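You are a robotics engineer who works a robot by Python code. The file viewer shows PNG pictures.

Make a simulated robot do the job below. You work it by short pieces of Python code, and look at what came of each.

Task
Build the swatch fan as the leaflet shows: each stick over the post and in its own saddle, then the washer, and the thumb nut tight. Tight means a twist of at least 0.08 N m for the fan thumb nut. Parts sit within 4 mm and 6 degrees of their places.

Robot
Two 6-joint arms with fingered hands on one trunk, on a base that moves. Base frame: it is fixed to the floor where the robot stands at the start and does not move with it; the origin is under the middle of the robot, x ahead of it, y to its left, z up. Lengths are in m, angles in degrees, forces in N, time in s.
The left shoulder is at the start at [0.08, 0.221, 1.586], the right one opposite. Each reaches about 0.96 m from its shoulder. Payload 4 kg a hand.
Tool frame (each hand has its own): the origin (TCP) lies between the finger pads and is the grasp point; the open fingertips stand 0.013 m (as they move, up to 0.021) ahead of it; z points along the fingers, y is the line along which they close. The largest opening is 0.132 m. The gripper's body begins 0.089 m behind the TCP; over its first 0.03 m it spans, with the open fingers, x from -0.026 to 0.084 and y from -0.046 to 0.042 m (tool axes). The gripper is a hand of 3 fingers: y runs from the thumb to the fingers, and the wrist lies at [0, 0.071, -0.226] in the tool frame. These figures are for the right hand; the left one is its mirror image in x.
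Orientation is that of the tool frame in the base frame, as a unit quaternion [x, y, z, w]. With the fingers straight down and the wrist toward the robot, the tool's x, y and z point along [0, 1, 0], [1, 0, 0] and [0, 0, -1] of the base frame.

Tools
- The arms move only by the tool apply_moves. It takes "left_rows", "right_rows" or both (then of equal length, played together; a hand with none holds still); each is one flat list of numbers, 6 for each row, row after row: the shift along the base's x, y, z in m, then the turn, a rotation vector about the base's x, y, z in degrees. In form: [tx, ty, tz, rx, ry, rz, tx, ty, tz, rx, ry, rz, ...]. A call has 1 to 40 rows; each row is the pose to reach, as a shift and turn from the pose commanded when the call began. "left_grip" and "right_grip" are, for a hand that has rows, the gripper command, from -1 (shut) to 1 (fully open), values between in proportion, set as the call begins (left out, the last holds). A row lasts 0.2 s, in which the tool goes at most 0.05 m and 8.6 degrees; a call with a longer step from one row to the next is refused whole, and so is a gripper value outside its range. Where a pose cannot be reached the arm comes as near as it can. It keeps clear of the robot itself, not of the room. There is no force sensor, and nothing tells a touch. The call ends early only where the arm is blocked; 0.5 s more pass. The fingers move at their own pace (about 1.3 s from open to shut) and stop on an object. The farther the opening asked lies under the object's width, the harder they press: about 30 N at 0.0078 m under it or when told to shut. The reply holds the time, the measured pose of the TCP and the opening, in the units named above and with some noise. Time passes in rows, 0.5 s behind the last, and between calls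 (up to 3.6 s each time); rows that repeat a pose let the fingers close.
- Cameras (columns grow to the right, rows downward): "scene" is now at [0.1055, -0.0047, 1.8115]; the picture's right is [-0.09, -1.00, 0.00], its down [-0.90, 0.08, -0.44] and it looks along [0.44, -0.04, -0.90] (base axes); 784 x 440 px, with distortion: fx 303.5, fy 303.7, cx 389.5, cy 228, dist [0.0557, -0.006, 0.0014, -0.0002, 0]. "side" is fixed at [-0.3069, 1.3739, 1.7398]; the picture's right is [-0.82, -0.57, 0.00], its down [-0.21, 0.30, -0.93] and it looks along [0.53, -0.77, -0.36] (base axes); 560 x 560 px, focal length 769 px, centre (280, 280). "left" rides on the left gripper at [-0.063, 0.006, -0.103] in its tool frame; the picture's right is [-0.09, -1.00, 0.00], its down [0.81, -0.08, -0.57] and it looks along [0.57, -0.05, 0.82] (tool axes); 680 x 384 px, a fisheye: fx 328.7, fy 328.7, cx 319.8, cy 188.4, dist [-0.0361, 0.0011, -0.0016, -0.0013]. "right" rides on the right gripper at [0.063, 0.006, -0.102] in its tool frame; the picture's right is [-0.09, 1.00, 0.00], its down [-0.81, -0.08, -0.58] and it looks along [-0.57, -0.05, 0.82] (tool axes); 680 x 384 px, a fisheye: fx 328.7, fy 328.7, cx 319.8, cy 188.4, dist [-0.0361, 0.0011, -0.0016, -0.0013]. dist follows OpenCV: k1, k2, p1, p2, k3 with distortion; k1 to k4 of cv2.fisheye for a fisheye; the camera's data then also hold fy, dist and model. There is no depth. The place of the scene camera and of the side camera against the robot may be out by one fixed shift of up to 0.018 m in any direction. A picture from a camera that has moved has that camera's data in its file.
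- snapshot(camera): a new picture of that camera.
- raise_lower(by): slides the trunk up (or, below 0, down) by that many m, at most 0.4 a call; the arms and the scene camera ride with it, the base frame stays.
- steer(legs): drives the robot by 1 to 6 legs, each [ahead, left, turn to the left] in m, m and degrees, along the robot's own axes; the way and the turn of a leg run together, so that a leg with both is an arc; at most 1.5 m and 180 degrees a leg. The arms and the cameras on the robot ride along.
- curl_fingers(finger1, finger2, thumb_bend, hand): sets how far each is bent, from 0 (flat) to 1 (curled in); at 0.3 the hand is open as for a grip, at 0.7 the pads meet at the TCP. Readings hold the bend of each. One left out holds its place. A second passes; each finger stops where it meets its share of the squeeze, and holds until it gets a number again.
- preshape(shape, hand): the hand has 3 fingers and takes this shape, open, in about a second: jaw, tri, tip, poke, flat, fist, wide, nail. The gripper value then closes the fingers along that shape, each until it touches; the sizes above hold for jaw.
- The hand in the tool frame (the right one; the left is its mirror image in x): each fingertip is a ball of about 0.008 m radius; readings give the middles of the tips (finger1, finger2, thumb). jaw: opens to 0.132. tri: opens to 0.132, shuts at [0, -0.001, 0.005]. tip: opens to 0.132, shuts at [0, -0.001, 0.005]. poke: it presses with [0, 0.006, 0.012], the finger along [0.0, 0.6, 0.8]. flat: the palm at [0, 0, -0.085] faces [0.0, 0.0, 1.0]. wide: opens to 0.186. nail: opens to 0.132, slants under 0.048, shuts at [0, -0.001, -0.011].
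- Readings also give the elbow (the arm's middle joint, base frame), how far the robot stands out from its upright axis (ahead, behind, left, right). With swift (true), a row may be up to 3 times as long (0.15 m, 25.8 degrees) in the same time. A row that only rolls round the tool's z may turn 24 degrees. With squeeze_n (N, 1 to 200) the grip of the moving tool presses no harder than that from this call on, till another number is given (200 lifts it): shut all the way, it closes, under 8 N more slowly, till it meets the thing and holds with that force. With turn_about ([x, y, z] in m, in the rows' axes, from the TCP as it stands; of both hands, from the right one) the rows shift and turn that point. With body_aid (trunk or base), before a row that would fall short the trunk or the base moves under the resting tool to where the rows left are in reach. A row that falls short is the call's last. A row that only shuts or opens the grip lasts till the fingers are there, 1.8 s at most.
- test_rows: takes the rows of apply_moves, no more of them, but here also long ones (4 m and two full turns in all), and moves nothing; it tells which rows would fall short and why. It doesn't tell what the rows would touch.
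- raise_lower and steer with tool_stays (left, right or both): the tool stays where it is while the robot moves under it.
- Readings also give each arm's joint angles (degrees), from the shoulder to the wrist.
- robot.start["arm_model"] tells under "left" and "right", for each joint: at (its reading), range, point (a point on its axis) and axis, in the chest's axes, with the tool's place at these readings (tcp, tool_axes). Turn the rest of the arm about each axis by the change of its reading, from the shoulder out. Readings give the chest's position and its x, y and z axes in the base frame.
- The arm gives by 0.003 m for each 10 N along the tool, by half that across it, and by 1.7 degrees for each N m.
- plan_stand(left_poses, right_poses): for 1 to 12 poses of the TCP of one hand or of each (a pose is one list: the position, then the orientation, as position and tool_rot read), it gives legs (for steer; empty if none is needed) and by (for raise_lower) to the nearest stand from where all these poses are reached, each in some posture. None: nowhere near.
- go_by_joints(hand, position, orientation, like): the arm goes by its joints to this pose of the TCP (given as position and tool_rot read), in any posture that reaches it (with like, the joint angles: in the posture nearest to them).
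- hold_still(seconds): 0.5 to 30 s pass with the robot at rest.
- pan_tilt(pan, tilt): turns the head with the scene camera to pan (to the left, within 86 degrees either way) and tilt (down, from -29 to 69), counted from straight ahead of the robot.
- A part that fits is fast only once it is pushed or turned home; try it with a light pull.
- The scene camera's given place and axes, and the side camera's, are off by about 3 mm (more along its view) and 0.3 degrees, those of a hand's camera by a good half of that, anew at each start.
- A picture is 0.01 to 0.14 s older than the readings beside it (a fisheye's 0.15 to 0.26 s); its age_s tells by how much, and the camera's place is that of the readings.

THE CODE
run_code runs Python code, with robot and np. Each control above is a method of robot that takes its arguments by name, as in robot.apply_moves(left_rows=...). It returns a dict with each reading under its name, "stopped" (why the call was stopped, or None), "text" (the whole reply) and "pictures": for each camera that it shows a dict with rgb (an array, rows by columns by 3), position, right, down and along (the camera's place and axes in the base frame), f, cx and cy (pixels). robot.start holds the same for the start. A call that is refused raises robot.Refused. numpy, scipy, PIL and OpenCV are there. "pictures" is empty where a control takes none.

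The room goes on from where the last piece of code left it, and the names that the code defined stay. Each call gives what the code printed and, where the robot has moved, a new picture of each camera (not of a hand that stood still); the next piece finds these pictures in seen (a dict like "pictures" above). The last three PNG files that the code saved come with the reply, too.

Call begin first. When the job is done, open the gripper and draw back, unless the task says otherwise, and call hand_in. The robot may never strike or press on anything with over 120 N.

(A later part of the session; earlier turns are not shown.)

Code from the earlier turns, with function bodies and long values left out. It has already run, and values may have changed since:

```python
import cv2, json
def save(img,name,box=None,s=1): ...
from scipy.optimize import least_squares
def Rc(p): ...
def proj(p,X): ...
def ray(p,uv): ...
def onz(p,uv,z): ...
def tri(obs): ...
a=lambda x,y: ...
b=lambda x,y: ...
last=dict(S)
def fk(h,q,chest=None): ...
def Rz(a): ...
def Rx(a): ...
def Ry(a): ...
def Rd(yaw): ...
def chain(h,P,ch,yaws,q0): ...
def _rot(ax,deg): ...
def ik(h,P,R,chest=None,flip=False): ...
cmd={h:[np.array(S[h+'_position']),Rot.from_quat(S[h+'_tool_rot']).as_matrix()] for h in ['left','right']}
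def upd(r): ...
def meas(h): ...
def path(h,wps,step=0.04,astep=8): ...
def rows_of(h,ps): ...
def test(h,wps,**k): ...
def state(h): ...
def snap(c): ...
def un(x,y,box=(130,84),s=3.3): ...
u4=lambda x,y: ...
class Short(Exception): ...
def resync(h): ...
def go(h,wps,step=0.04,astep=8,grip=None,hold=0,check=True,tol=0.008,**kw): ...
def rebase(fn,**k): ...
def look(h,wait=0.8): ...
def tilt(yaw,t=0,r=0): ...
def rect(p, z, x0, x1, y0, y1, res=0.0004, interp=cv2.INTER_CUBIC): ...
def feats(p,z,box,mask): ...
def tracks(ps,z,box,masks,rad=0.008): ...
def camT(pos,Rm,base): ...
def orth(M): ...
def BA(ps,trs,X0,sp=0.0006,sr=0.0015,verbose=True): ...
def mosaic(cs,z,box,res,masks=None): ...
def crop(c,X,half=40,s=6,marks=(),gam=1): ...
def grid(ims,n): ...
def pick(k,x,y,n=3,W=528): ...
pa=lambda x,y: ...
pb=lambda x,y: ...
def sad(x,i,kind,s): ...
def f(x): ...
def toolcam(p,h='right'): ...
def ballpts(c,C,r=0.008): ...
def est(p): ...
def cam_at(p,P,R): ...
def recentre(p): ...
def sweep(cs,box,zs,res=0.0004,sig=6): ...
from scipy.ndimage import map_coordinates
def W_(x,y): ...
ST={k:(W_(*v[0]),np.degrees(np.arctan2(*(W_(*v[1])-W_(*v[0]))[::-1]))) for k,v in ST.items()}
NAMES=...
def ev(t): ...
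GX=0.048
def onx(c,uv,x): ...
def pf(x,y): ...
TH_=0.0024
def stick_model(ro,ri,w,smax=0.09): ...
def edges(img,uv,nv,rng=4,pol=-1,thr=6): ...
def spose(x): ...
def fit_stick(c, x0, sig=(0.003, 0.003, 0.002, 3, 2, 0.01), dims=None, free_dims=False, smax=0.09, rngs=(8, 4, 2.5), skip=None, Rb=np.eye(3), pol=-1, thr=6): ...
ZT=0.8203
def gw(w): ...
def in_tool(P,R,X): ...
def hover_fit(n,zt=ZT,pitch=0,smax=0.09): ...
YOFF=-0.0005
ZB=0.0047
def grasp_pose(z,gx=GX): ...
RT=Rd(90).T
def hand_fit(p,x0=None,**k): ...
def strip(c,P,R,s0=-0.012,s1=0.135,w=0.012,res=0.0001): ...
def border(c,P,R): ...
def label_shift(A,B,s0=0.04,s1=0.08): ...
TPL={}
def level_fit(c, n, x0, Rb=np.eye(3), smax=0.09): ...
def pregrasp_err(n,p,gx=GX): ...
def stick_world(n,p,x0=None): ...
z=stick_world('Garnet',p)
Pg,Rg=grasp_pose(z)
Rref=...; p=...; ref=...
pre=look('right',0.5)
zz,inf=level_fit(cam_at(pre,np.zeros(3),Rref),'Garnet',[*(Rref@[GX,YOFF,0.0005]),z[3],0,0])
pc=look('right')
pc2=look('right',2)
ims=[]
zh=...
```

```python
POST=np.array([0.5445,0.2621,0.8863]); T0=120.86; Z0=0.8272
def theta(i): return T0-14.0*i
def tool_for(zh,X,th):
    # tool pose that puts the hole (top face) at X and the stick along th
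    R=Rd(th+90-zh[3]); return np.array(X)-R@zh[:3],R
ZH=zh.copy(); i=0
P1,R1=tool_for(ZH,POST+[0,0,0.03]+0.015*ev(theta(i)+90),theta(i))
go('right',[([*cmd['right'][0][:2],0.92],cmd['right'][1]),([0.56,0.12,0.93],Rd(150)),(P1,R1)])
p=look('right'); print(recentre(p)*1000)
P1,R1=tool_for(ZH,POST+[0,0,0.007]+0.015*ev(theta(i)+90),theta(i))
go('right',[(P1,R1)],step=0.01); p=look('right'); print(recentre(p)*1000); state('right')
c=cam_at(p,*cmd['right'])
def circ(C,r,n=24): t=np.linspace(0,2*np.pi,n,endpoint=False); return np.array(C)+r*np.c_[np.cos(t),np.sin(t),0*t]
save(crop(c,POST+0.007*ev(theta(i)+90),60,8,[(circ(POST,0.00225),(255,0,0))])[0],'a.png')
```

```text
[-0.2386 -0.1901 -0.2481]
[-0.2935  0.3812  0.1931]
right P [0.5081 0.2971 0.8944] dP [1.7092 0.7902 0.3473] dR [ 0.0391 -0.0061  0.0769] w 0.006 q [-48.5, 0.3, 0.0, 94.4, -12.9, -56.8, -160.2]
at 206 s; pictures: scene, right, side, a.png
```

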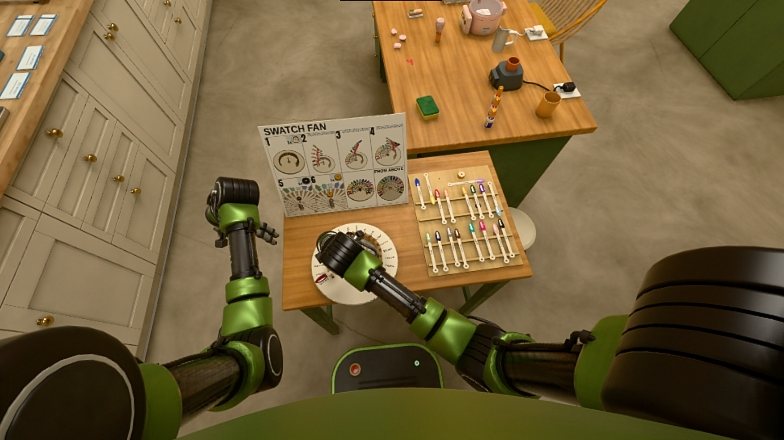

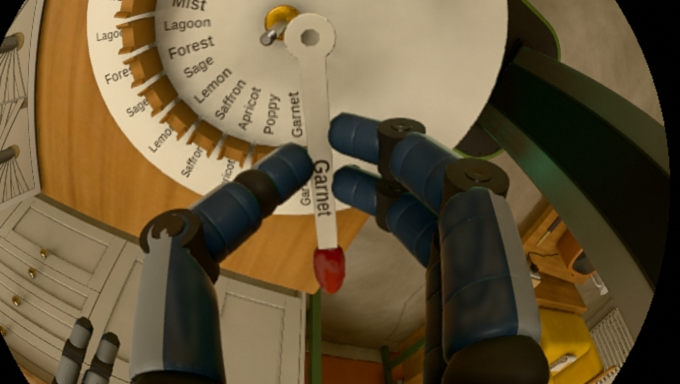

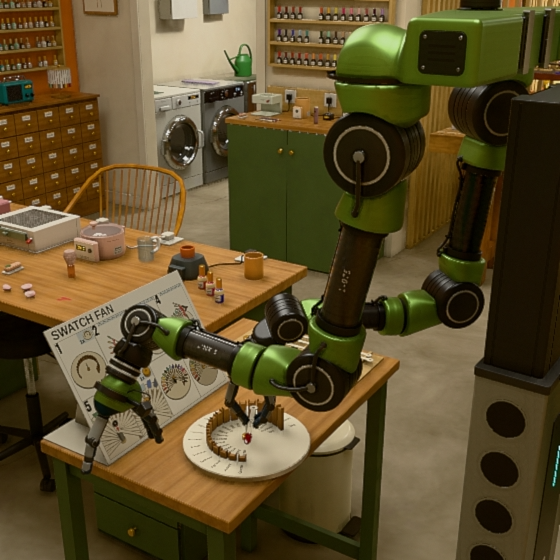

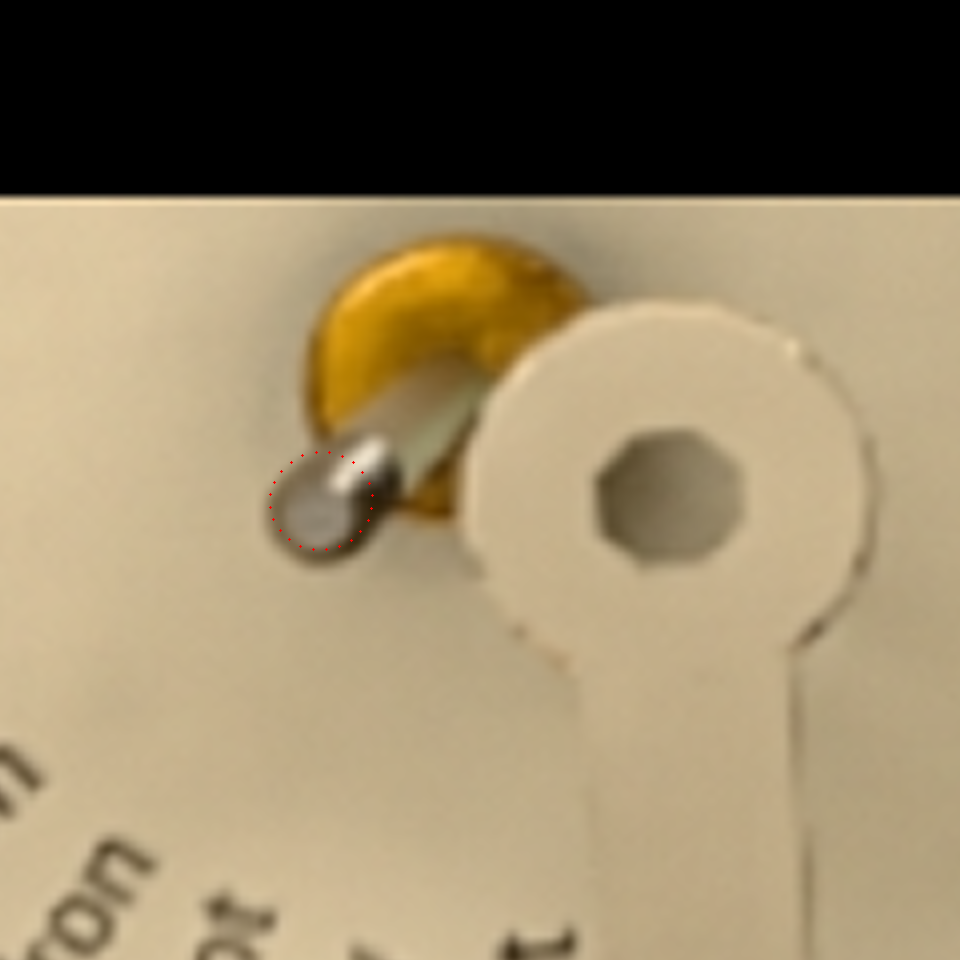

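```python
def post_fit(p,P=None,R=None,ztop=None,guess=None,rngs=(6,3,2),depth=0.009):
    # returns world xy of the post as seen from the assumed tool pose (P,R)
    if P is None: P,R=est(p)
    c=cam_at(p,P,R); img=p['rgb'].astype(float)[...,:2].mean(2); xy=np.array(POST[:2] if guess is None else guess,float); zt=POST[2]-0.001
    def model(xy,r):
        d=xy-c['position'][:2]; a0=np.arctan2(d[1],d[0]); t=a0+np.radians(np.arange(-90,91,9)); N=np.c_[np.cos(t),np.sin(t),0*t]
        X=np.r_[xy,zt]+r*N; L=[X];NN=[N]
        for k in (0,-1):
            zs=np.arange(0.0015,depth,0.0015); L.append(X[k]-np.outer(zs,[0,0,1])); NN.append(np.tile(N[k],(len(zs),1)))
        return np.vstack(L),np.vstack(NN)
    # coarse search
    best=(-1e9,None)
    for dx in np.arange(-0.0024,0.00241,0.0003):
        for dy in np.arange(-0.0024,0.00241,0.0003):
            X,N=model(xy+[dx,dy],0.00245); a_=proj(c,X+N*0.0004); b2=proj(c,X-N*0.0004)
            g=map_coordinates(img,[a_[:,1],a_[:,0]],order=1)-map_coordinates(img,[b2[:,1],b2[:,0]],order=1); s=np.sqrt(np.maximum(g,0)).sum()-np.sqrt(np.maximum(-g,0)).sum()*0.3
            if s>best[0]: best=(s,xy+[dx,dy])
    y=np.r_[best[1],0.00245]
    for rng in (2,1.5):
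        X,N=model(y[:2],y[2]); uv=proj(c,X); nv=proj(c,X+N*1e-4)-uv; nv/=np.linalg.norm(nv,axis=1,keepdims=True)
        d,ok=edges(img,uv,nv,rng,1,4); tgt=uv+nv*d[:,None]
        f=lambda v:np.r_[((proj(c,model(v[:2]/1000,v[2]/1000)[0])-tgt)*nv).sum(1)[ok]/0.3,(v[2]-2.45)/0.02]
        r=least_squares(f,y*1000,loss='cauchy'); y=r.x/1000
    return y[:2],dict(n=int((abs(r.fun[:-1])<2).sum()),of=len(ok),r=round(y[2]*1000,2),X=model(y[:2],y[2])[0],c=c)
def hole_fit(p,zh):
    z,inf=fit_stick(toolcam(p),zh[:6],sig=(.0005,.0005,1e-6,0.5,1e-3,1e-3),Rb=RT,smax=0.09,rngs=(3,2),thr=4); return z,inf
def aim_err(p,zh,guess=None):
    P,R=est(p); xy,inf=post_fit(p,P,R,guess=guess); z,hi=hole_fit(p,zh)
    H=P+R@z[:3]; return xy-H[:2],xy,inf,z,hi,P,R
def showaim(p,inf,hi,half=42,s=5):
    P,R=est(p); Xh=hi['X'][:59]@R.T+P; mid=0.5*(inf['X'][:21].mean(0)+Xh[35:].mean(0))
    return crop(inf['c'],mid,half,s,[(inf['X'],(255,0,0)),(Xh,(0,0,255))])[0]
ims=[];Pb=cmd['right'][0].copy();Rb_=cmd['right'][1].copy(); e1=ev(theta(i)); e2=ev(theta(i)+90)
for d in [0*e1,0.003*e1,-0.003*e2,-0.003*e1,-0.028*e2,0*e1]:
    go('right',[(Pb+d,Rb_)],step=0.008); p=look('right'); e,xy,inf,z,hi,P,R=aim_err(p,ZH)
    print(((e+d[:2])*1000).round(2),(xy*1000).round(2),inf['n'],inf['of'],inf['r'],(z[:2]*1000).round(2),hi['n']); ims.append(showaim(p,inf,hi))
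save(grid(ims,3),'a.png')
```

```text
[12.85  7.92] [544.31 262.78] 31 31 2.44 [48.43  0.72] [23, 15, 39]
[12.43  7.81] [544.69 262.96] 31 31 2.45 [48.43  0.62] [23, 13, 43]
[12.83  7.55] [543.92 262.14] 30 31 2.44 [48.46  0.87] [22, 17, 50]
[13.22  8.05] [544.12 262.75] 31 31 2.45 [48.4   1.87] [25, 14, 32]
[15.44  7.84] [545.9  262.77] 16 31 2.44 [48.49  1.98] [28, 2, 46]
[13.61  8.25] [544.25 262.25] 31 31 2.45 [48.45  1.91] [23, 15, 37]
at 217 s; pictures: scene, side, a.png
```

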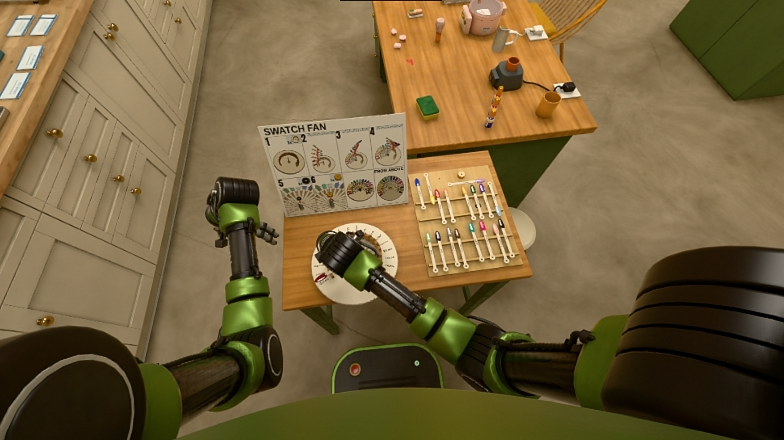

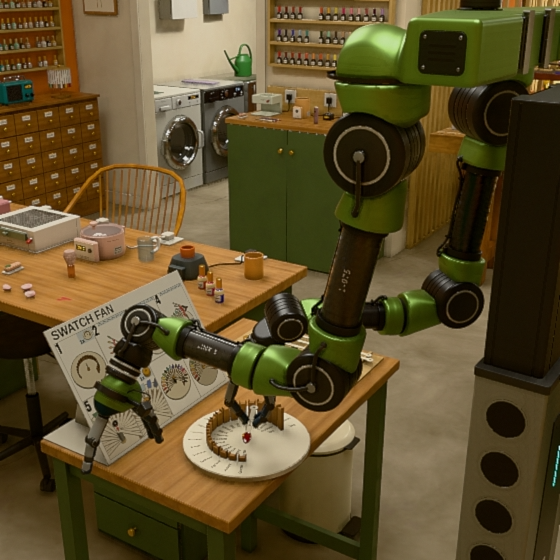

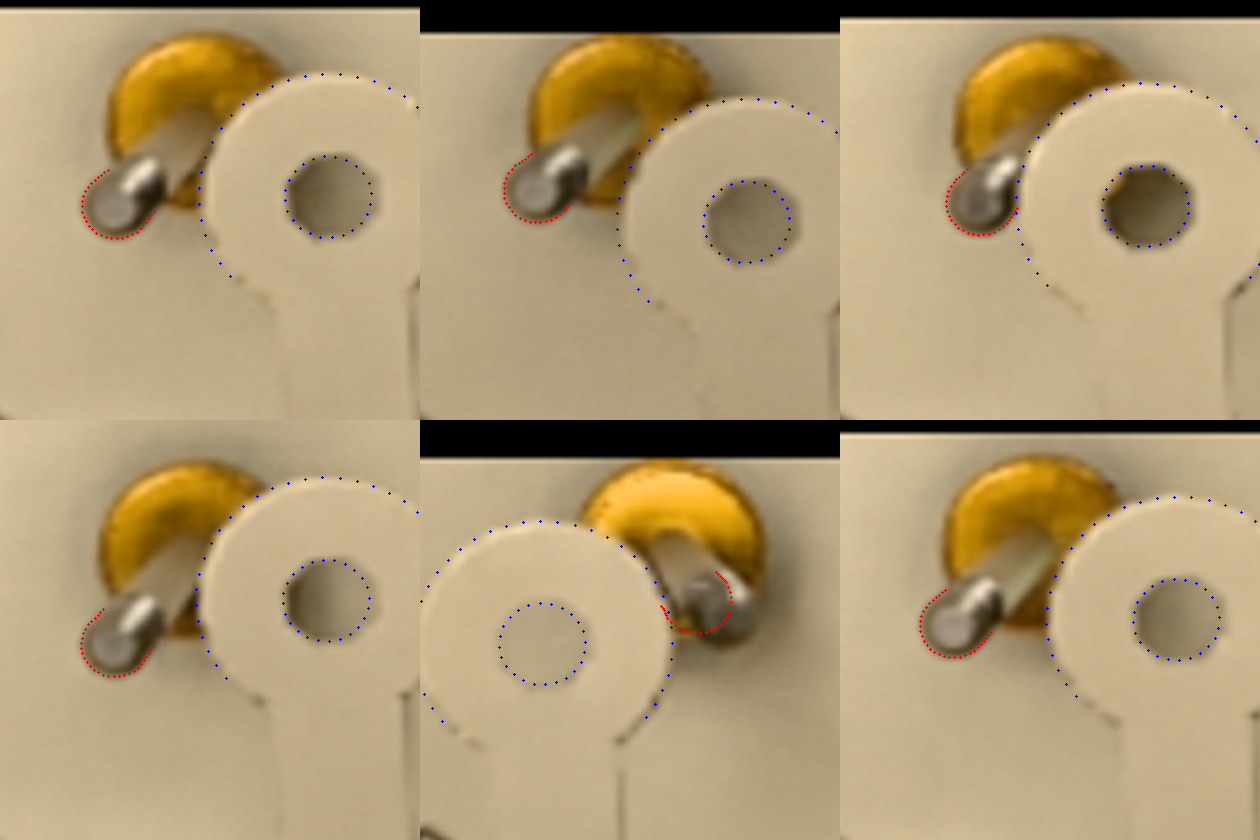

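```python
def tm(A,B,box,pad=8):
    a_=A[box[1]:box[3],box[0]:box[2]].astype(np.float32).mean(2); b2=B[box[1]-pad:box[3]+pad,box[0]-pad:box[2]+pad].astype(np.float32).mean(2)
    r=cv2.matchTemplate(b2,a_,cv2.TM_CCOEFF_NORMED); v,u=np.unravel_index(r[1:-1,1:-1].argmax(),r[1:-1,1:-1].shape); u+=1; v+=1
    s=lambda a,b,c:0.5*(a-c)/(a-2*b+c)
    return np.round([u-pad+s(*r[v,u-1:u+2]),v-pad+s(*r[v-1:v+2,u])],2)
ref=p
BX={'lab':(316,160,329,218),'f1':(388,120,420,150),'f2':(345,175,375,200),'th':(235,175,262,200),'hole':(298,26,322,50)}
for k,d in enumerate([None,None,None,0.003*e1,None,0*e1,None,0.003*e2,None,0*e1,None,None]):
    if d is not None: go('right',[(Pb+d,Rb_)])
    q=look('right',1.0); print(k,d is not None,last['right_gripper_width'],{n:tm(ref['rgb'],q['rgb'],b).tolist() for n,b in BX.items()})
```

```text
0 False 0.0062 {'lab': [0.0, 0.02], 'f1': [0.0, -0.02], 'f2': [-0.0, 0.14], 'th': [-0.06, -0.06], 'hole': [0.05, 0.06]}
1 False 0.0062 {'lab': [0.0, 0.02], 'f1': [0.01, -0.02], 'f2': [0.0, 0.13], 'th': [-0.07, -0.05], 'hole': [0.03, 0.05]}
2 False 0.0062 {'lab': [0.0, 0.02], 'f1': [0.01, -0.02], 'f2': [-0.01, 0.14], 'th': [-0.06, -0.07], 'hole': [0.02, 0.05]}
3 True 0.0062 {'lab': [0.0, 0.02], 'f1': [0.01, -0.02], 'f2': [-0.01, 0.13], 'th': [0.07, 0.04], 'hole': [0.11, 0.0]}
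4 False 0.0062 {'lab': [0.01, 0.02], 'f1': [0.03, -0.02], 'f2': [-0.01, 0.15], 'th': [0.06, 0.03], 'hole': [0.14, 0.02]}
5 True 0.0064 {'lab': [0.26, -0.4], 'f1': [-0.97, 0.08], 'f2': [0.16, -0.21], 'th': [-0.14, -0.13], 'hole': [-4.15, 1.09]}
6 False 0.0064 {'lab': [0.26, -0.39], 'f1': [-0.96, 0.08], 'f2': [0.16, -0.2], 'th': [-0.14, -0.14], 'hole': [-4.12, 1.06]}
7 True 0.0061 {'lab': [-0.01, -0.19], 'f1': [-1.2, -0.04], 'f2': [-0.15, 0.01], 'th': [-0.17, -0.12], 'hole': [-2.87, 0.71]}
8 False 0.0061 {'lab': [-0.01, -0.19], 'f1': [-1.22, -0.05], 'f2': [-0.15, 0.03], 'th': [-0.23, -0.19], 'hole': [-2.87, 0.66]}
9 True 0.0061 {'lab': [-0.01, -0.19], 'f1': [-1.16, -0.02], 'f2': [-0.13, 0.02], 'th': [-0.21, -0.17], 'hole': [-2.63, 0.43]}
10 False 0.0061 {'lab': [-0.01, -0.19], 'f1': [-1.17, -0.02], 'f2': [-0.15, 0.02], 'th': [-0.23, -0.19], 'hole': [-2.62, 0.4]}
11 False 0.0061 {'lab': [-0.01, -0.19], 'f1': [-1.17, -0.02], 'f2': [-0.14, 0.04], 'th': [-0.22, -0.18], 'hole': [-2.61, 0.39]}
at 231 s; pictures: scene, side
```

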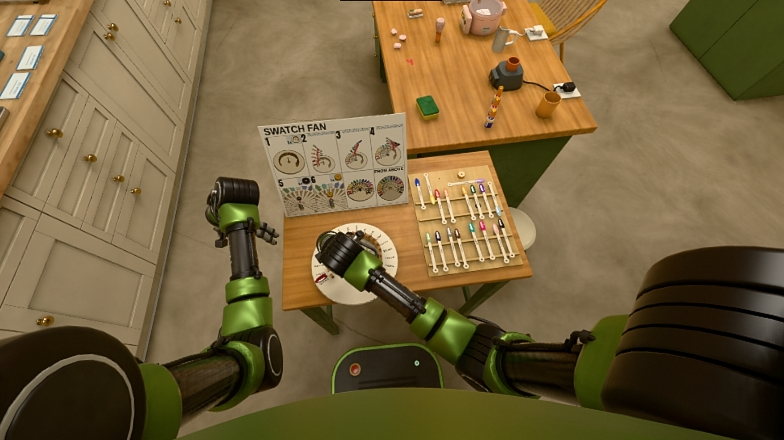

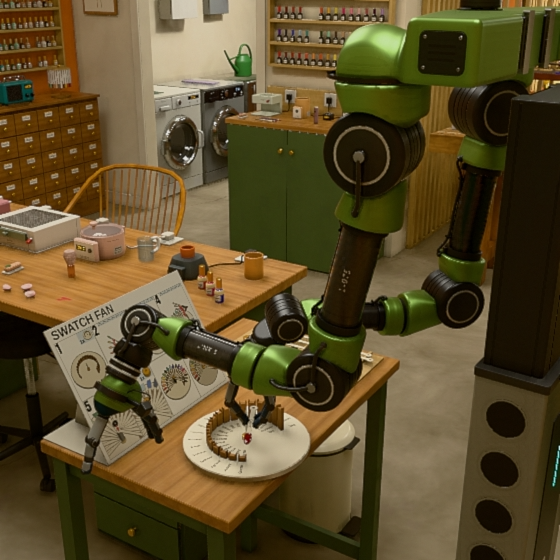

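```python
def hole_px(p,zh):
    # hole centre on its top face, in the tool frame, by a search for the darker disc and an edge fit
    c=toolcam(p); img=p['rgb'].astype(float).mean(2); t=np.radians(np.arange(0,360,15)); N=np.c_[np.cos(t),np.sin(t),0*t]; best=(-1e9,None)
    for dx in np.arange(-0.0006,0.00061,0.0002):
        for dy in np.arange(-0.0024,0.00241,0.0002):
            X=zh[:3]+[dx,dy,0]+0.00277*N; a_=proj(c,X+N*0.0004); b2=proj(c,X-N*0.0004)
            g=map_coordinates(img,[a_[:,1],a_[:,0]],order=1)-map_coordinates(img,[b2[:,1],b2[:,0]],order=1); s=np.sqrt(np.abs(g)).sum()
            if s>best[0]: best=(s,zh[:3]+[dx,dy,0])
    H=best[1]
    X=H+0.00277*N; uv=proj(c,X); nv=proj(c,X+N*1e-4)-uv; nv/=np.linalg.norm(nv,axis=1,keepdims=True)
    d,ok=edges(img,uv,nv,1.5,0,2); tgt=uv+nv*d[:,None]
    r=least_squares(lambda v:np.r_[((proj(c,H+[v[0]/1e3,v[1]/1e3,0]+v[2]/1e3*N)-tgt)*nv).sum(1)[ok]/0.3,(v[2]-2.85)/0.1,v[:2]/0.5],[0,0,2.8],loss='cauchy')
    H=H+[r.x[0]/1e3,r.x[1]/1e3,0]; return H,dict(n=int((abs(r.fun[:-3])<2).sum()),r=round(r.x[2],2),X=H+r.x[2]/1e3*N)
def show_tool(p,H,marks=(),half=36,s=5): return crop(toolcam(p),H,half,s,marks)[0]
def side_look(zh,th,off=0.013,gap=0.003):
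    P1,R1=tool_for(zh,POST+[0,0,TH_+gap]+off*ev(th+90),th); go('right',[(P1,R1)],step=0.008)
    p=look('right'); P,R=est(p); P=np.r_[P[:2],0.5*(P[2]+P1[2])]; xy,inf=post_fit(p,P,R); H,hi=hole_px(p,zh)
    e=xy-(P+R@H)[:2]
    print('post',(xy*1000).round(2),inf['n'],'/',inf['of'],'hole',(H[:2]*1000).round(2),hi['n'],hi['r'],'z err',round((est(p)[0][2]-P1[2])*1000,2))
    im=show_tool(p,H-[0,off/2,0],[((inf['X']-P)@R,(255,0,0)),(hi['X'],(0,0,255))],half=42)
    return e,H,im,p
e,H,im0,p=side_look(ZH,theta(0))
go('right',[(cmd['right'][0]+np.r_[e,0],cmd['right'][1])],step=0.005)
p=look('right'); H2,hi=hole_px(p,ZH); print((H2-H)*1000,hi['n'])
save(np.hstack([im0,show_tool(p,H,[(hi['X'],(0,0,255))],half=21,s=10)]),'a.png',None,1.5)
```

```text
post [543.37 262.18] 31 / 31 hole [48.43  1.29] 24 2.9 z err 0.78
[-0.1335 -0.114   0.    ] 22
at 235 s; pictures: scene, right, side, a.png
```

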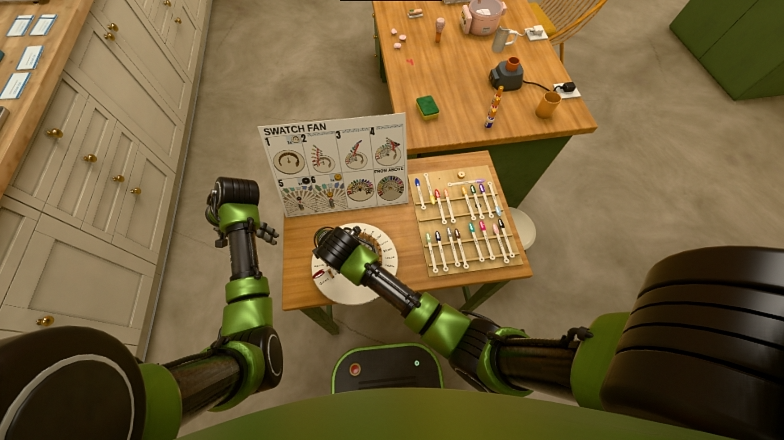

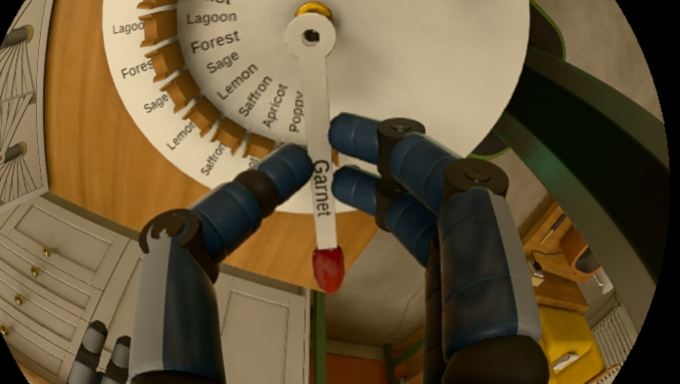

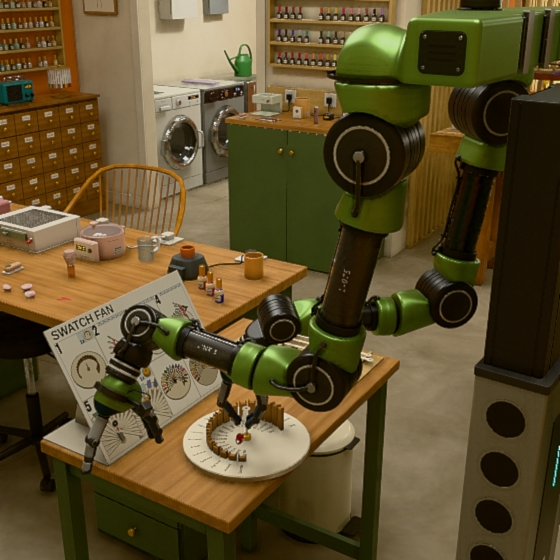

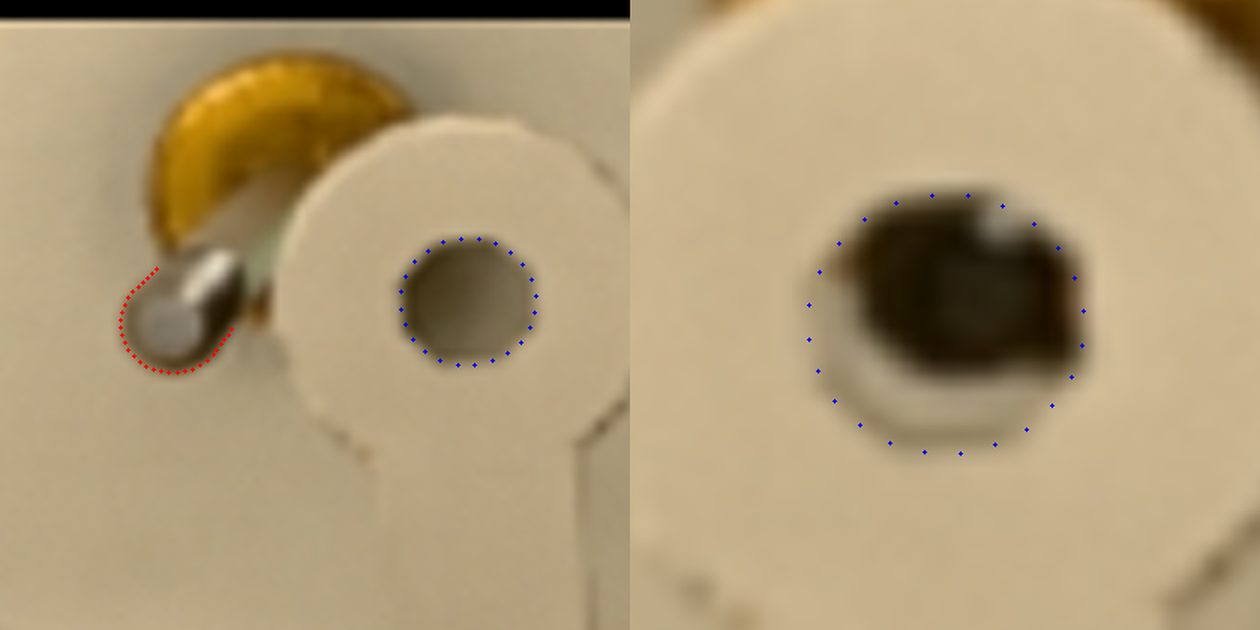

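```python
ref=p
go('right',[(cmd['right'][0]-[0,0,0.010],cmd['right'][1])],step=0.0015)
p=look('right'); print({n:tm(ref['rgb'],p['rgb'],b).tolist() for n,b in BX.items()},last['right_gripper_width'])
save(np.hstack([show_tool(p,H,half=30,s=10),cv2.resize(p['rgb'][0:300,170:470],None,fx=2,fy=2)]),'a.png')
```

```text
{'lab': [-0.06, -0.02], 'f1': [0.02, -0.04], 'f2': [-0.08, 0.13], 'th': [-0.25, -0.27], 'hole': [1.27, 4.0]} 0.0061
at 237 s; pictures: scene, right, side, a.png
```

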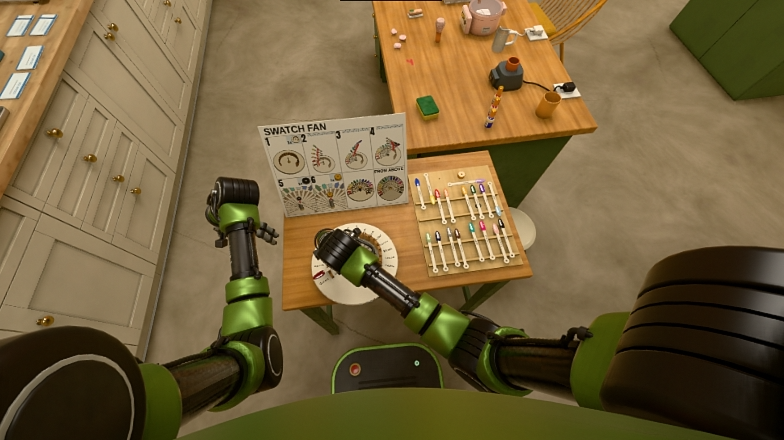

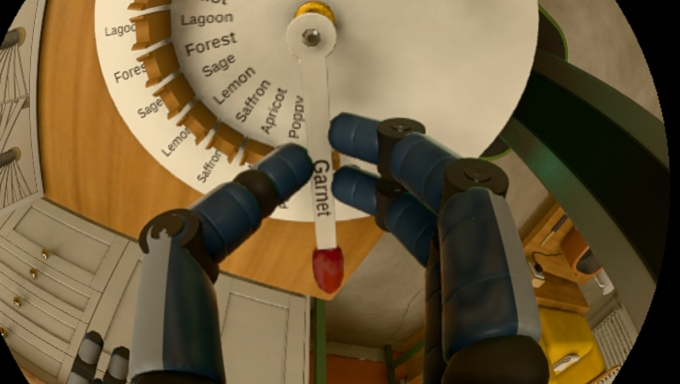

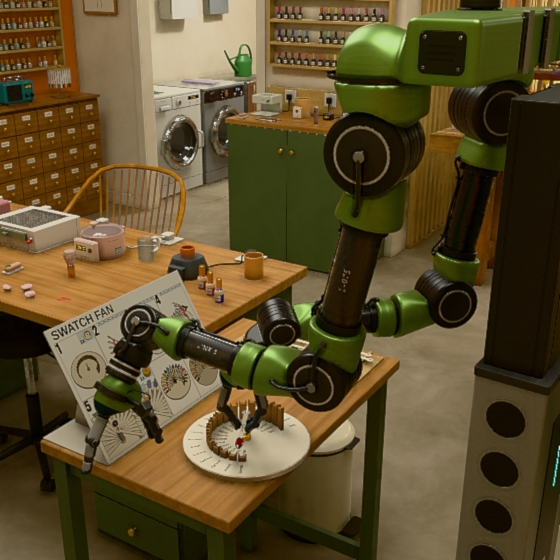

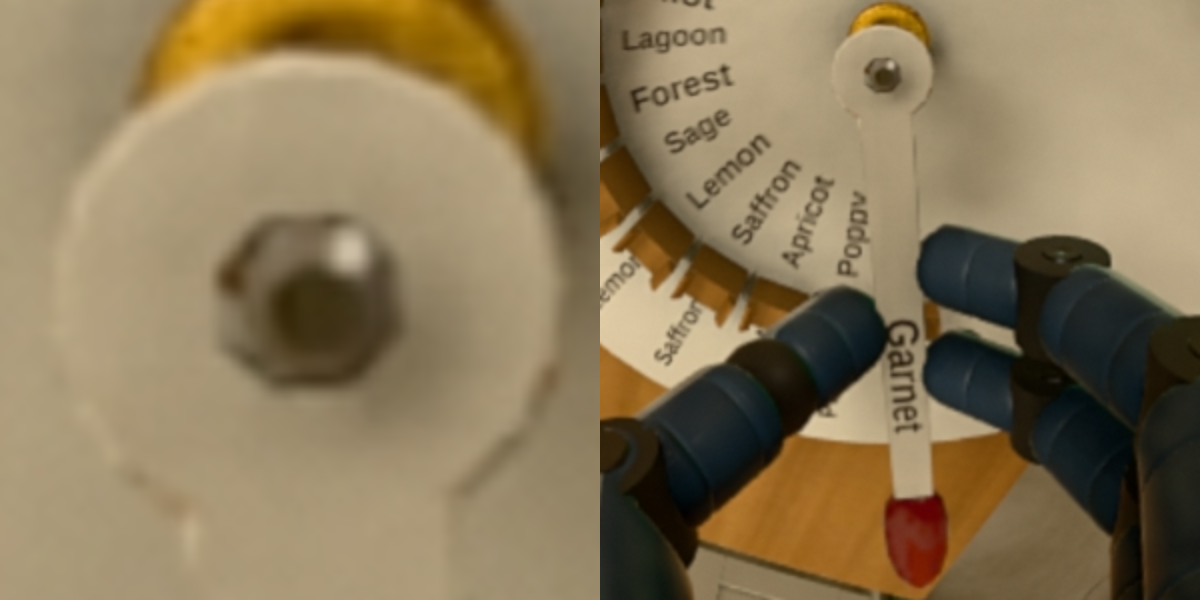

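```python
BX['nail']=(310,238,348,296)
ims=[]
zf=0.8325+ZH[2]   # TCP height with the stick's top at 0.8325
for zt in (0.868,0.853,0.840,zf):
    go('right',[(np.r_[cmd['right'][0][:2],zt],cmd['right'][1])],step=0.003); p=look('right',0.5)
    print(zt,(est(p)[0]-cmd['right'][0])*1000,{n:tm(ref['rgb'],p['rgb'],BX[n]).tolist() for n in('lab','nail','f1')},last['right_gripper_width']); ims.append(p['rgb'][0:310,230:410])
save(np.hstack(ims),'a.png',None,2.4)
```

```text
0.868 [-0.4048 -0.2753  1.0734] {'lab': [-0.16, -0.48], 'nail': [-0.73, -1.6], 'f1': [0.09, -0.05]} 0.0061
0.853 [-0.1764 -0.2901  0.585 ] {'lab': [-0.1, -0.07], 'nail': [-0.52, -0.24], 'f1': [0.1, -0.11]} 0.0061
0.84 [ 0.2321 -0.5372  1.7205] {'lab': [-0.11, -0.09], 'nail': [-0.54, -0.5], 'f1': [0.19, -0.17]} 0.0061
0.8330595473783748 [ 0.3771 -0.1594  1.0777] {'lab': [-0.05, 0.03], 'nail': [-0.47, 0.17], 'f1': [0.25, -0.19]} 0.0061
at 245 s; pictures: scene, right, side, a.png
```

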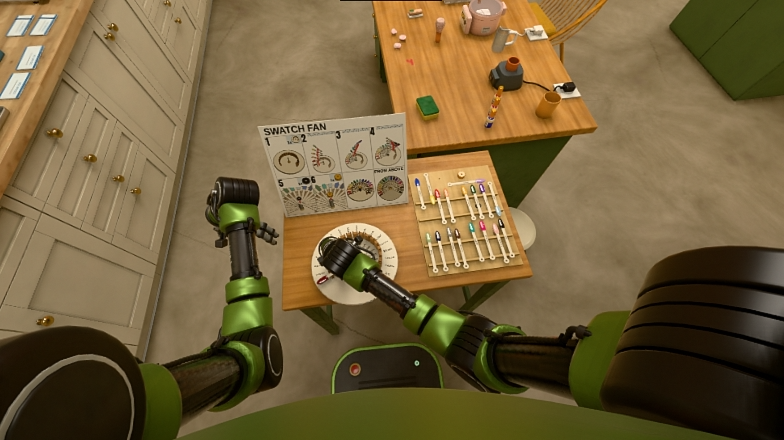

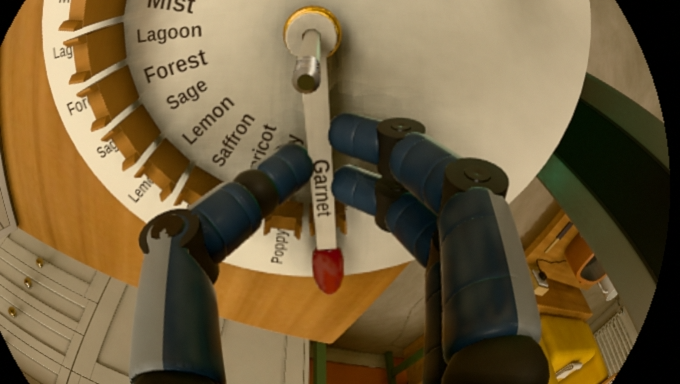

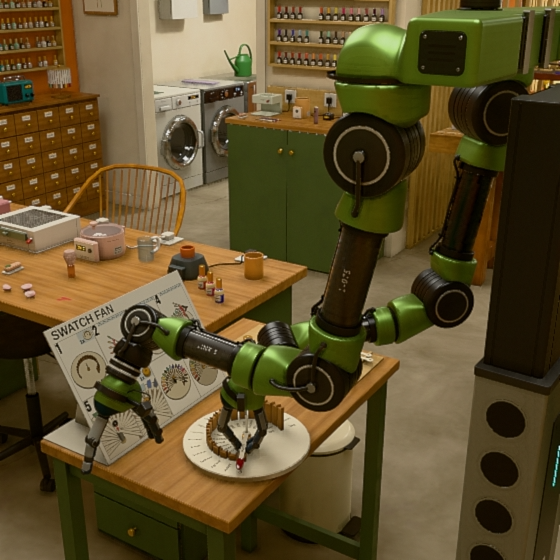

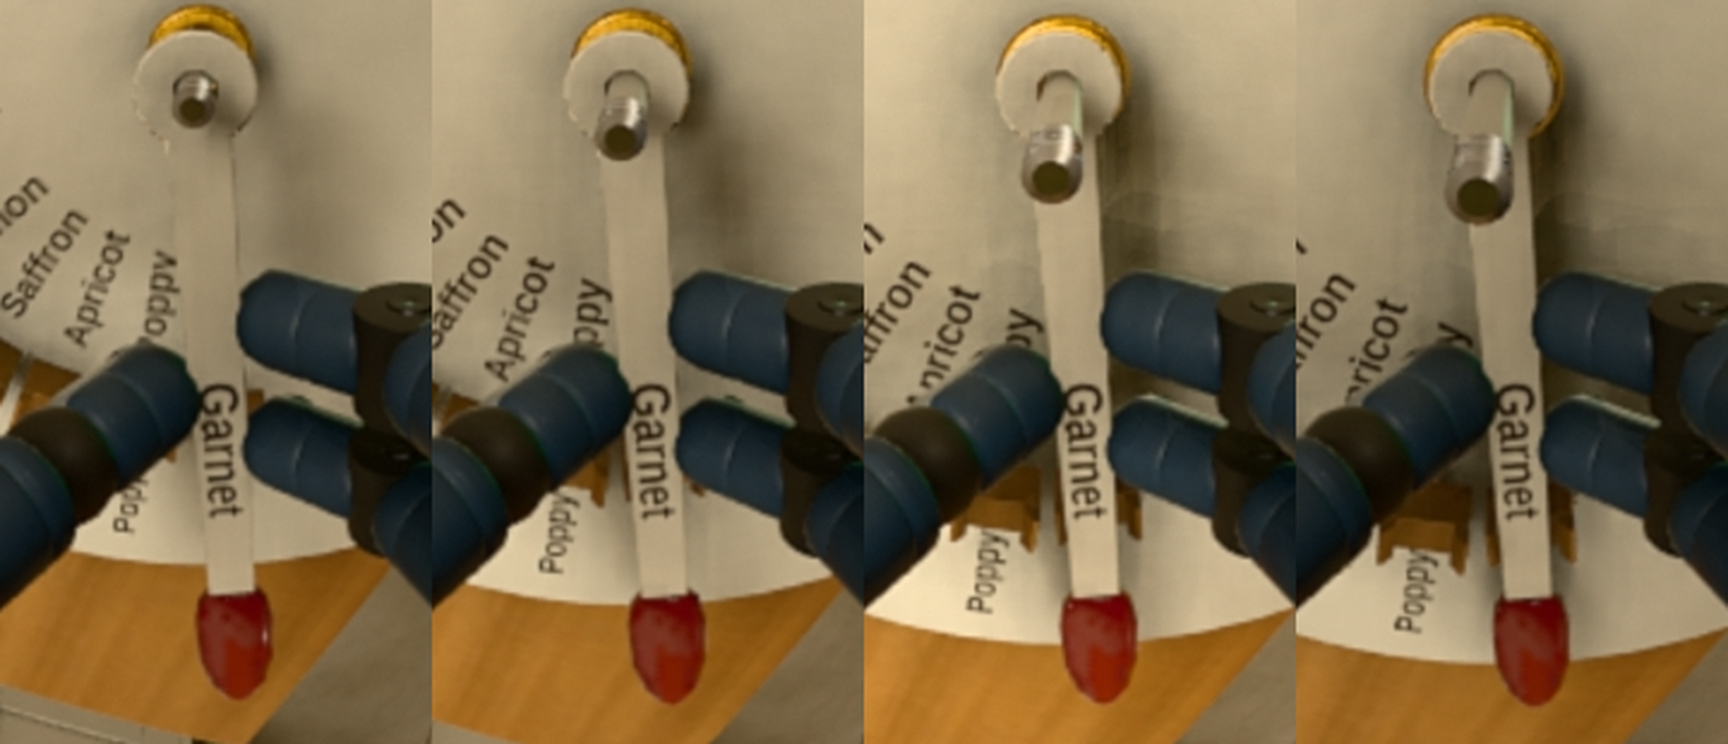

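```python
def saddle_pts(i):
    e=ev(theta(i)); n=ev(theta(i)+90); C=np.r_[POST[:2],0]; out=[]
    for r_ in (0.0786,0.086):
        for s in (1,-1): out+= [C+r_*e+s*0.008*n+[0,0,0.8321+0.0024*i], C+r_*e+s*0.0052*n+[0,0,Z0+0.0024*i]]
    return np.array(out)
P,R=est(p); xy,inf=post_fit(p,P,R); print(xy*1000,inf['n']); c=cam_at(p,P,R)
z,hi=fit_stick(toolcam(p),np.r_[H,ZH[3:6]],sig=(.0005,.001,1e-6,1.5,1e-3,1e-3),Rb=RT,smax=0.093,rngs=(4,3,2),thr=4,skip=(0.01,0.075)); print(z[:3]*1000,z[3],hi['n'])
print('dir',np.degrees(np.arctan2(*(R@RT@spose(z)[1])[1::-1,0])))
save(crop(c,np.r_[POST[:2],0.83]+0.082*ev(theta(0)),60,8,[(np.vstack([saddle_pts(0),saddle_pts(1)]),(0,255,0)),(hi['X']@R.T+P,(0,0,255))])[0],'a.png')
```

```text
[544.6158 262.2836] 30
[48.861   1.4697  0.5596] -1.8570252293284186 [22, 10, 24]
dir 120.18515010174204
at 245 s; pictures: a.png
```

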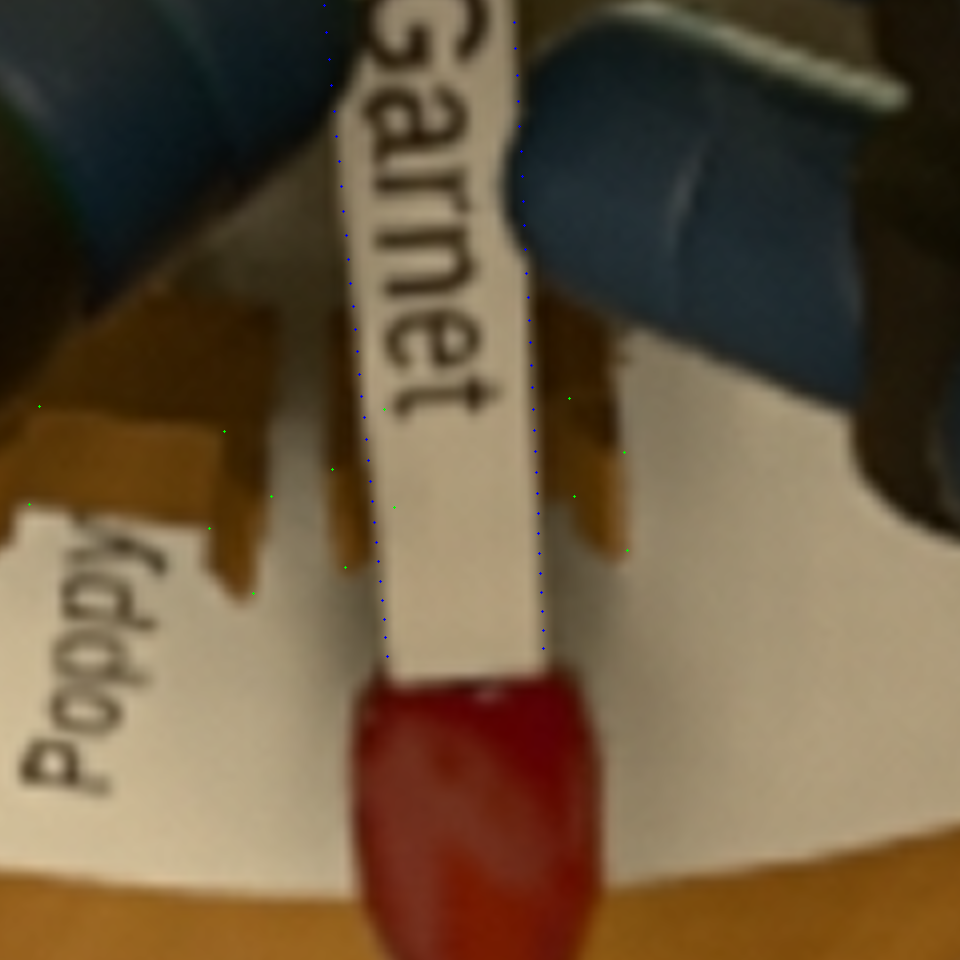

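```python
def turn_about_post(a,H):
    P,R=cmd['right']; C=P+R@H; go('right',[(C+Rz(a)@(P-C),Rz(a)@R)])
turn_about_post(0.67,H)
go('right',[tuple(cmd['right'])],grip=gw(0.015),hold=3)
p1=look('right',0.5)
go('right',[(cmd['right'][0]+[0,0,0.02],cmd['right'][1])],step=0.006)
p2=look('right',0.5)
def check_placed(i,p):
    P,R=est(p); xy,inf=post_fit(p,P,R); P=P+np.r_[POST[:2]-xy,0]; c=cam_at(p,P,R); n=NAMES[i]
    X0=np.r_[POST[:2],Z0+0.0024*(i+1)]; im=strip(c,X0,Rz(theta(i)),w=0.009)
    return im,(label_shift(TPL[n],im) if n in TPL else None),c
im,sh,c=check_placed(0,p2); print(sh)
save(np.hstack([p1['rgb'][0:310,200:440],p2['rgb'][0:310,200:440]]),'a.png',None,2.5); save(im,'b.png')
```

```text
(np.float32(0.0005859128), 0.7624924182891846)
at 249 s; pictures: scene, right, side, a.png, b.png
```

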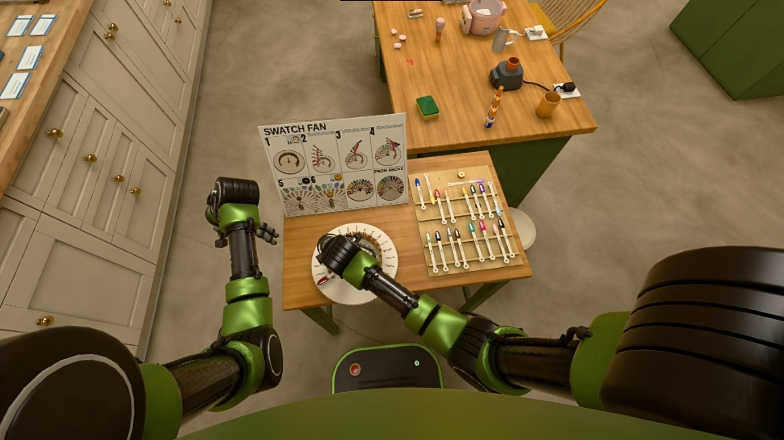

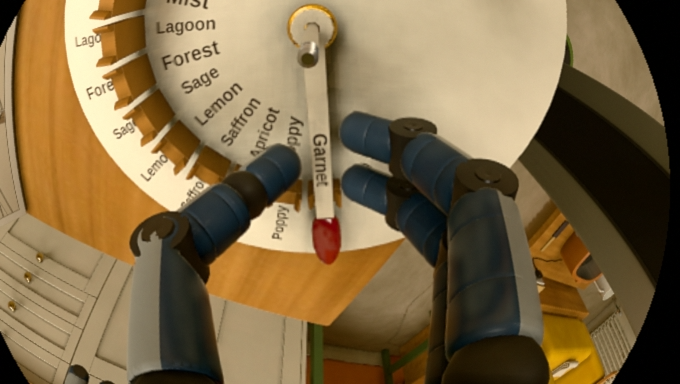

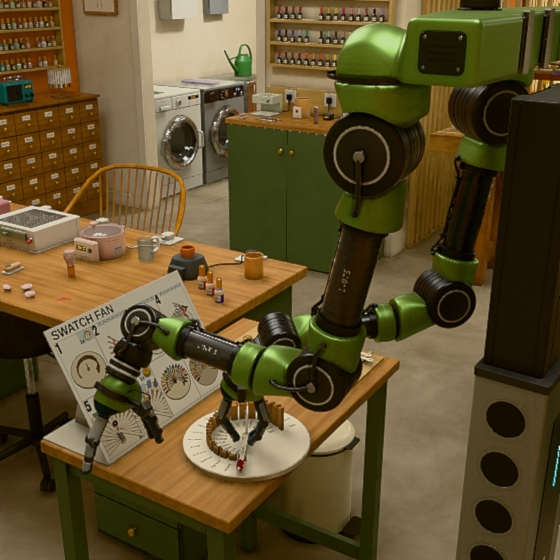

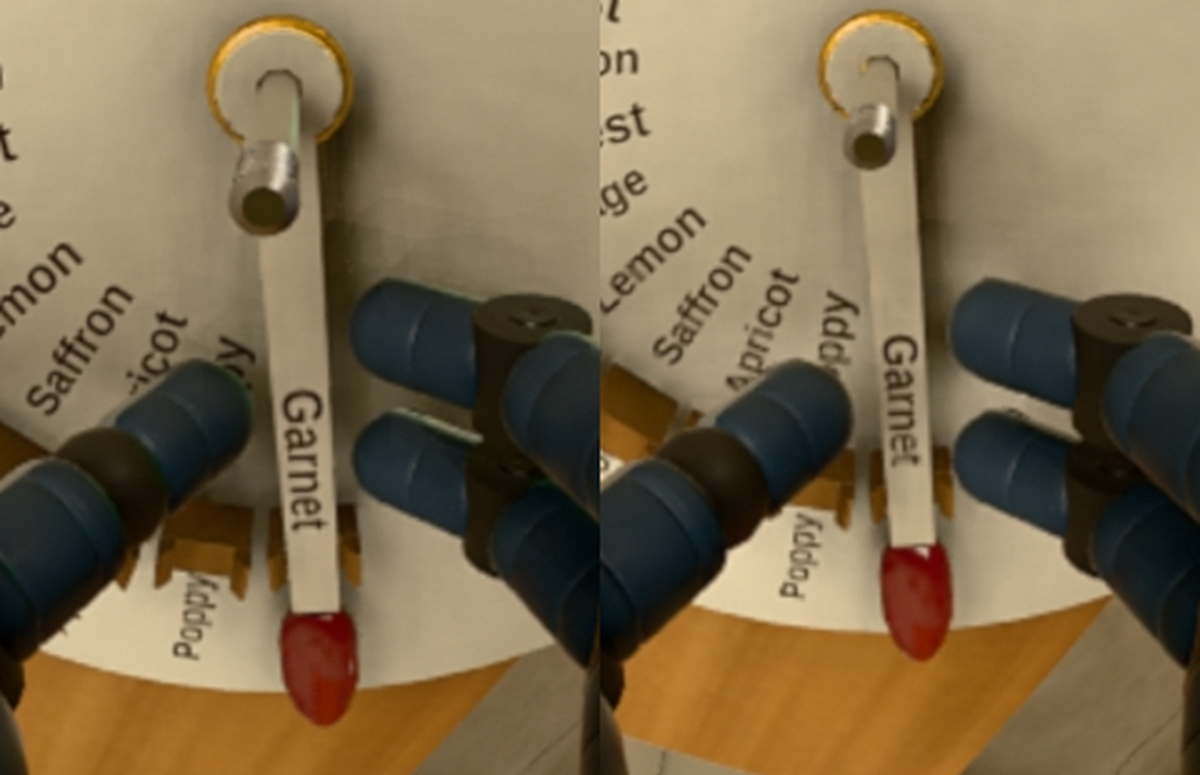

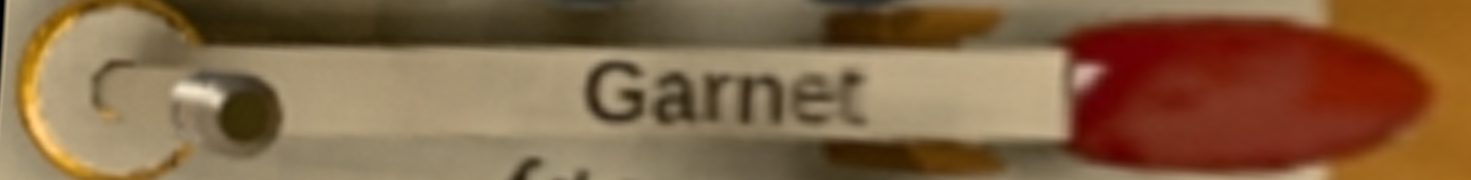

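```python
ZB=0.0018
def trunk_to(dz):
    cur=-(last['trunk travel left (down, up)'][1]-0.002)
    if abs(dz-cur)>0.004:
        rebase(robot.raise_lower,by=float(dz-cur)); upd(robot.hold_still(seconds=0.8)); 
def yaw_now():
    R=cmd['right'][1]; return np.degrees(np.arctan2(R[1,1],R[0,1]))
def to_tray(n,gx=GX,w=0.015,dy=0):
    P,R=cmd['right']; Pg=np.r_[ST[n][0],ZT+0.0006]+gx*ev(ST[n][1])+dy*ev(ST[n][1]+90); Rg=Rd(ST[n][1]+90)
    wps=[([*P[:2],max(P[2],0.912)],R)]
    if P[1]>0.12:
        y0=yaw_now()%360; wps.append(([0.57,0.10,0.912],Rd(0.5*(y0+95))))
    wps+=[([*Pg[:2],0.88],Rg),(Pg+[0,0,0.022],Rg)]
    go('right',wps,grip=gw(w))
def descend(n,gx=GX,dy=0,dzg=0):
    p=look('right'); z=stick_world(n,p); ST[n]=(z[:2],z[3]); Pg,Rg=grasp_pose(z,gx); Pg=Pg+dy*Rg[:,1]+[0,0,dzg]
    go('right',[(Pg+[0,0,0.012],Rg),(Pg+[0,0,0.0015],Rg)],step=0.005)
    for k in range(3):
        p=look('right',0.6); z=stick_world(n,p); Pg,Rg=grasp_pose(z,gx); Pg=Pg+dy*Rg[:,1]+[0,0,dzg]; d=Pg-cmd['right'][0]; print('  corr',(d*1000).round(2))
        if k>0 and abs(d[2])<0.0004 and np.linalg.norm(d[:2])<0.0008: break
        assert np.linalg.norm(d)<0.005
        go('right',[(Pg,Rg)])
    return p
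def inhand(n,p,gx=GX):
    zh,inf=level_fit(toolcam(p),n,[gx,0,0.0005,0,0,0],RT); print('in hand',(zh[:3]*1000).round(2),round(zh[3],2),inf['n'],inf['q'],'w',last['right_gripper_width']); return zh,inf
def close_lift(n,gx=GX,w=0.005,sq=8):
    go('right',[tuple(cmd['right'])],grip=gw(w),squeeze_n=sq,hold=6); print('closed',last['right_gripper_width'])
    go('right',[(cmd['right'][0]+[0,0,0.03],cmd['right'][1])],step=0.006)
    p=look('right'); zh,inf=inhand(n,p,gx); return zh,p
n='Poppy'; gx=0.046
to_tray(n,gx); pre=descend(n,gx); ZH,pl=close_lift(n,gx)
Pb,Rb_=cmd['right']
for d in [0.003*e1,0*e1,0.003*e2,0*e1,[0,0,0.005],0*e1]:
    go('right',[(Pb+d,Rb_)]); q=look('right',0.5); print(last['right_gripper_width'],{n:tm(pl['rgb'],q['rgb'],b).tolist() for n,b in BX.items()})
save(np.hstack([pre['rgb'][0:310,200:480],pl['rgb'][0:310,200:480]]),'a.png',None,2.2)
```

```text
Poppy world [655.1356 -39.9562 820.2359] [2.99 0.  ] [33, 24, 105] 0.21 0.79
Poppy world [655.0057 -40.3047 820.5869] [3.05 0.  ] [33, 23, 105] 0.28 0.76
  corr [-0.6   0.44 -1.62]
Poppy world [655.0369 -40.3081 820.7873] [2.98 0.  ] [33, 22, 101] 0.32 0.76
  corr [-0.44  0.31 -0.44]
Poppy world [654.9289 -40.0956 820.6764] [2.94 0.  ] [31, 24, 100] 0.29 0.78
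  corr [ 0.48 -0.27  0.47]
closed 0.0107
in hand [46.2   1.51  0.04] -1.64 [31, 19, 79] 0.69 w 0.0099
0.0099 {'lab': [-2.62, -0.2], 'f1': [-1.07, 0.03], 'f2': [-2.96, 0.33], 'th': [-1.07, -0.85], 'hole': [-0.52, 0.15], 'nail': [-2.79, -0.83]}
0.0099 {'lab': [-2.62, -0.2], 'f1': [-1.03, 0.02], 'f2': [-2.95, 0.35], 'th': [-1.12, -0.9], 'hole': [-0.57, 0.1], 'nail': [-2.75, -0.82]}
0.009 {'lab': [-1.88, -0.19], 'f1': [-0.66, -0.19], 'f2': [-2.18, 0.29], 'th': [-0.12, -0.98], 'hole': [1.54, -0.42], 'nail': [-3.06, 0.66]}
0.009 {'lab': [-1.88, -0.2], 'f1': [-0.64, -0.2], 'f2': [-2.27, 0.32], 'th': [-0.1, -0.98], 'hole': [1.55, -0.45], 'nail': [-3.05, 0.64]}
0.0086 {'lab': [-1.81, -0.29], 'f1': [-2.35, -0.05], 'f2': [-2.2, 0.29], 'th': [-0.36, -1.15], 'hole': [-2.19, 0.04], 'nail': [-0.85, -0.02]}
0.0086 {'lab': [-1.81, -0.29], 'f1': [-2.39, -0.05], 'f2': [-2.19, 0.31], 'th': [-0.4, -1.21], 'hole': [-2.23, 0.01], 'nail': [-0.81, -0.02]}
at 272 s; pictures: scene, right, side, a.png
```

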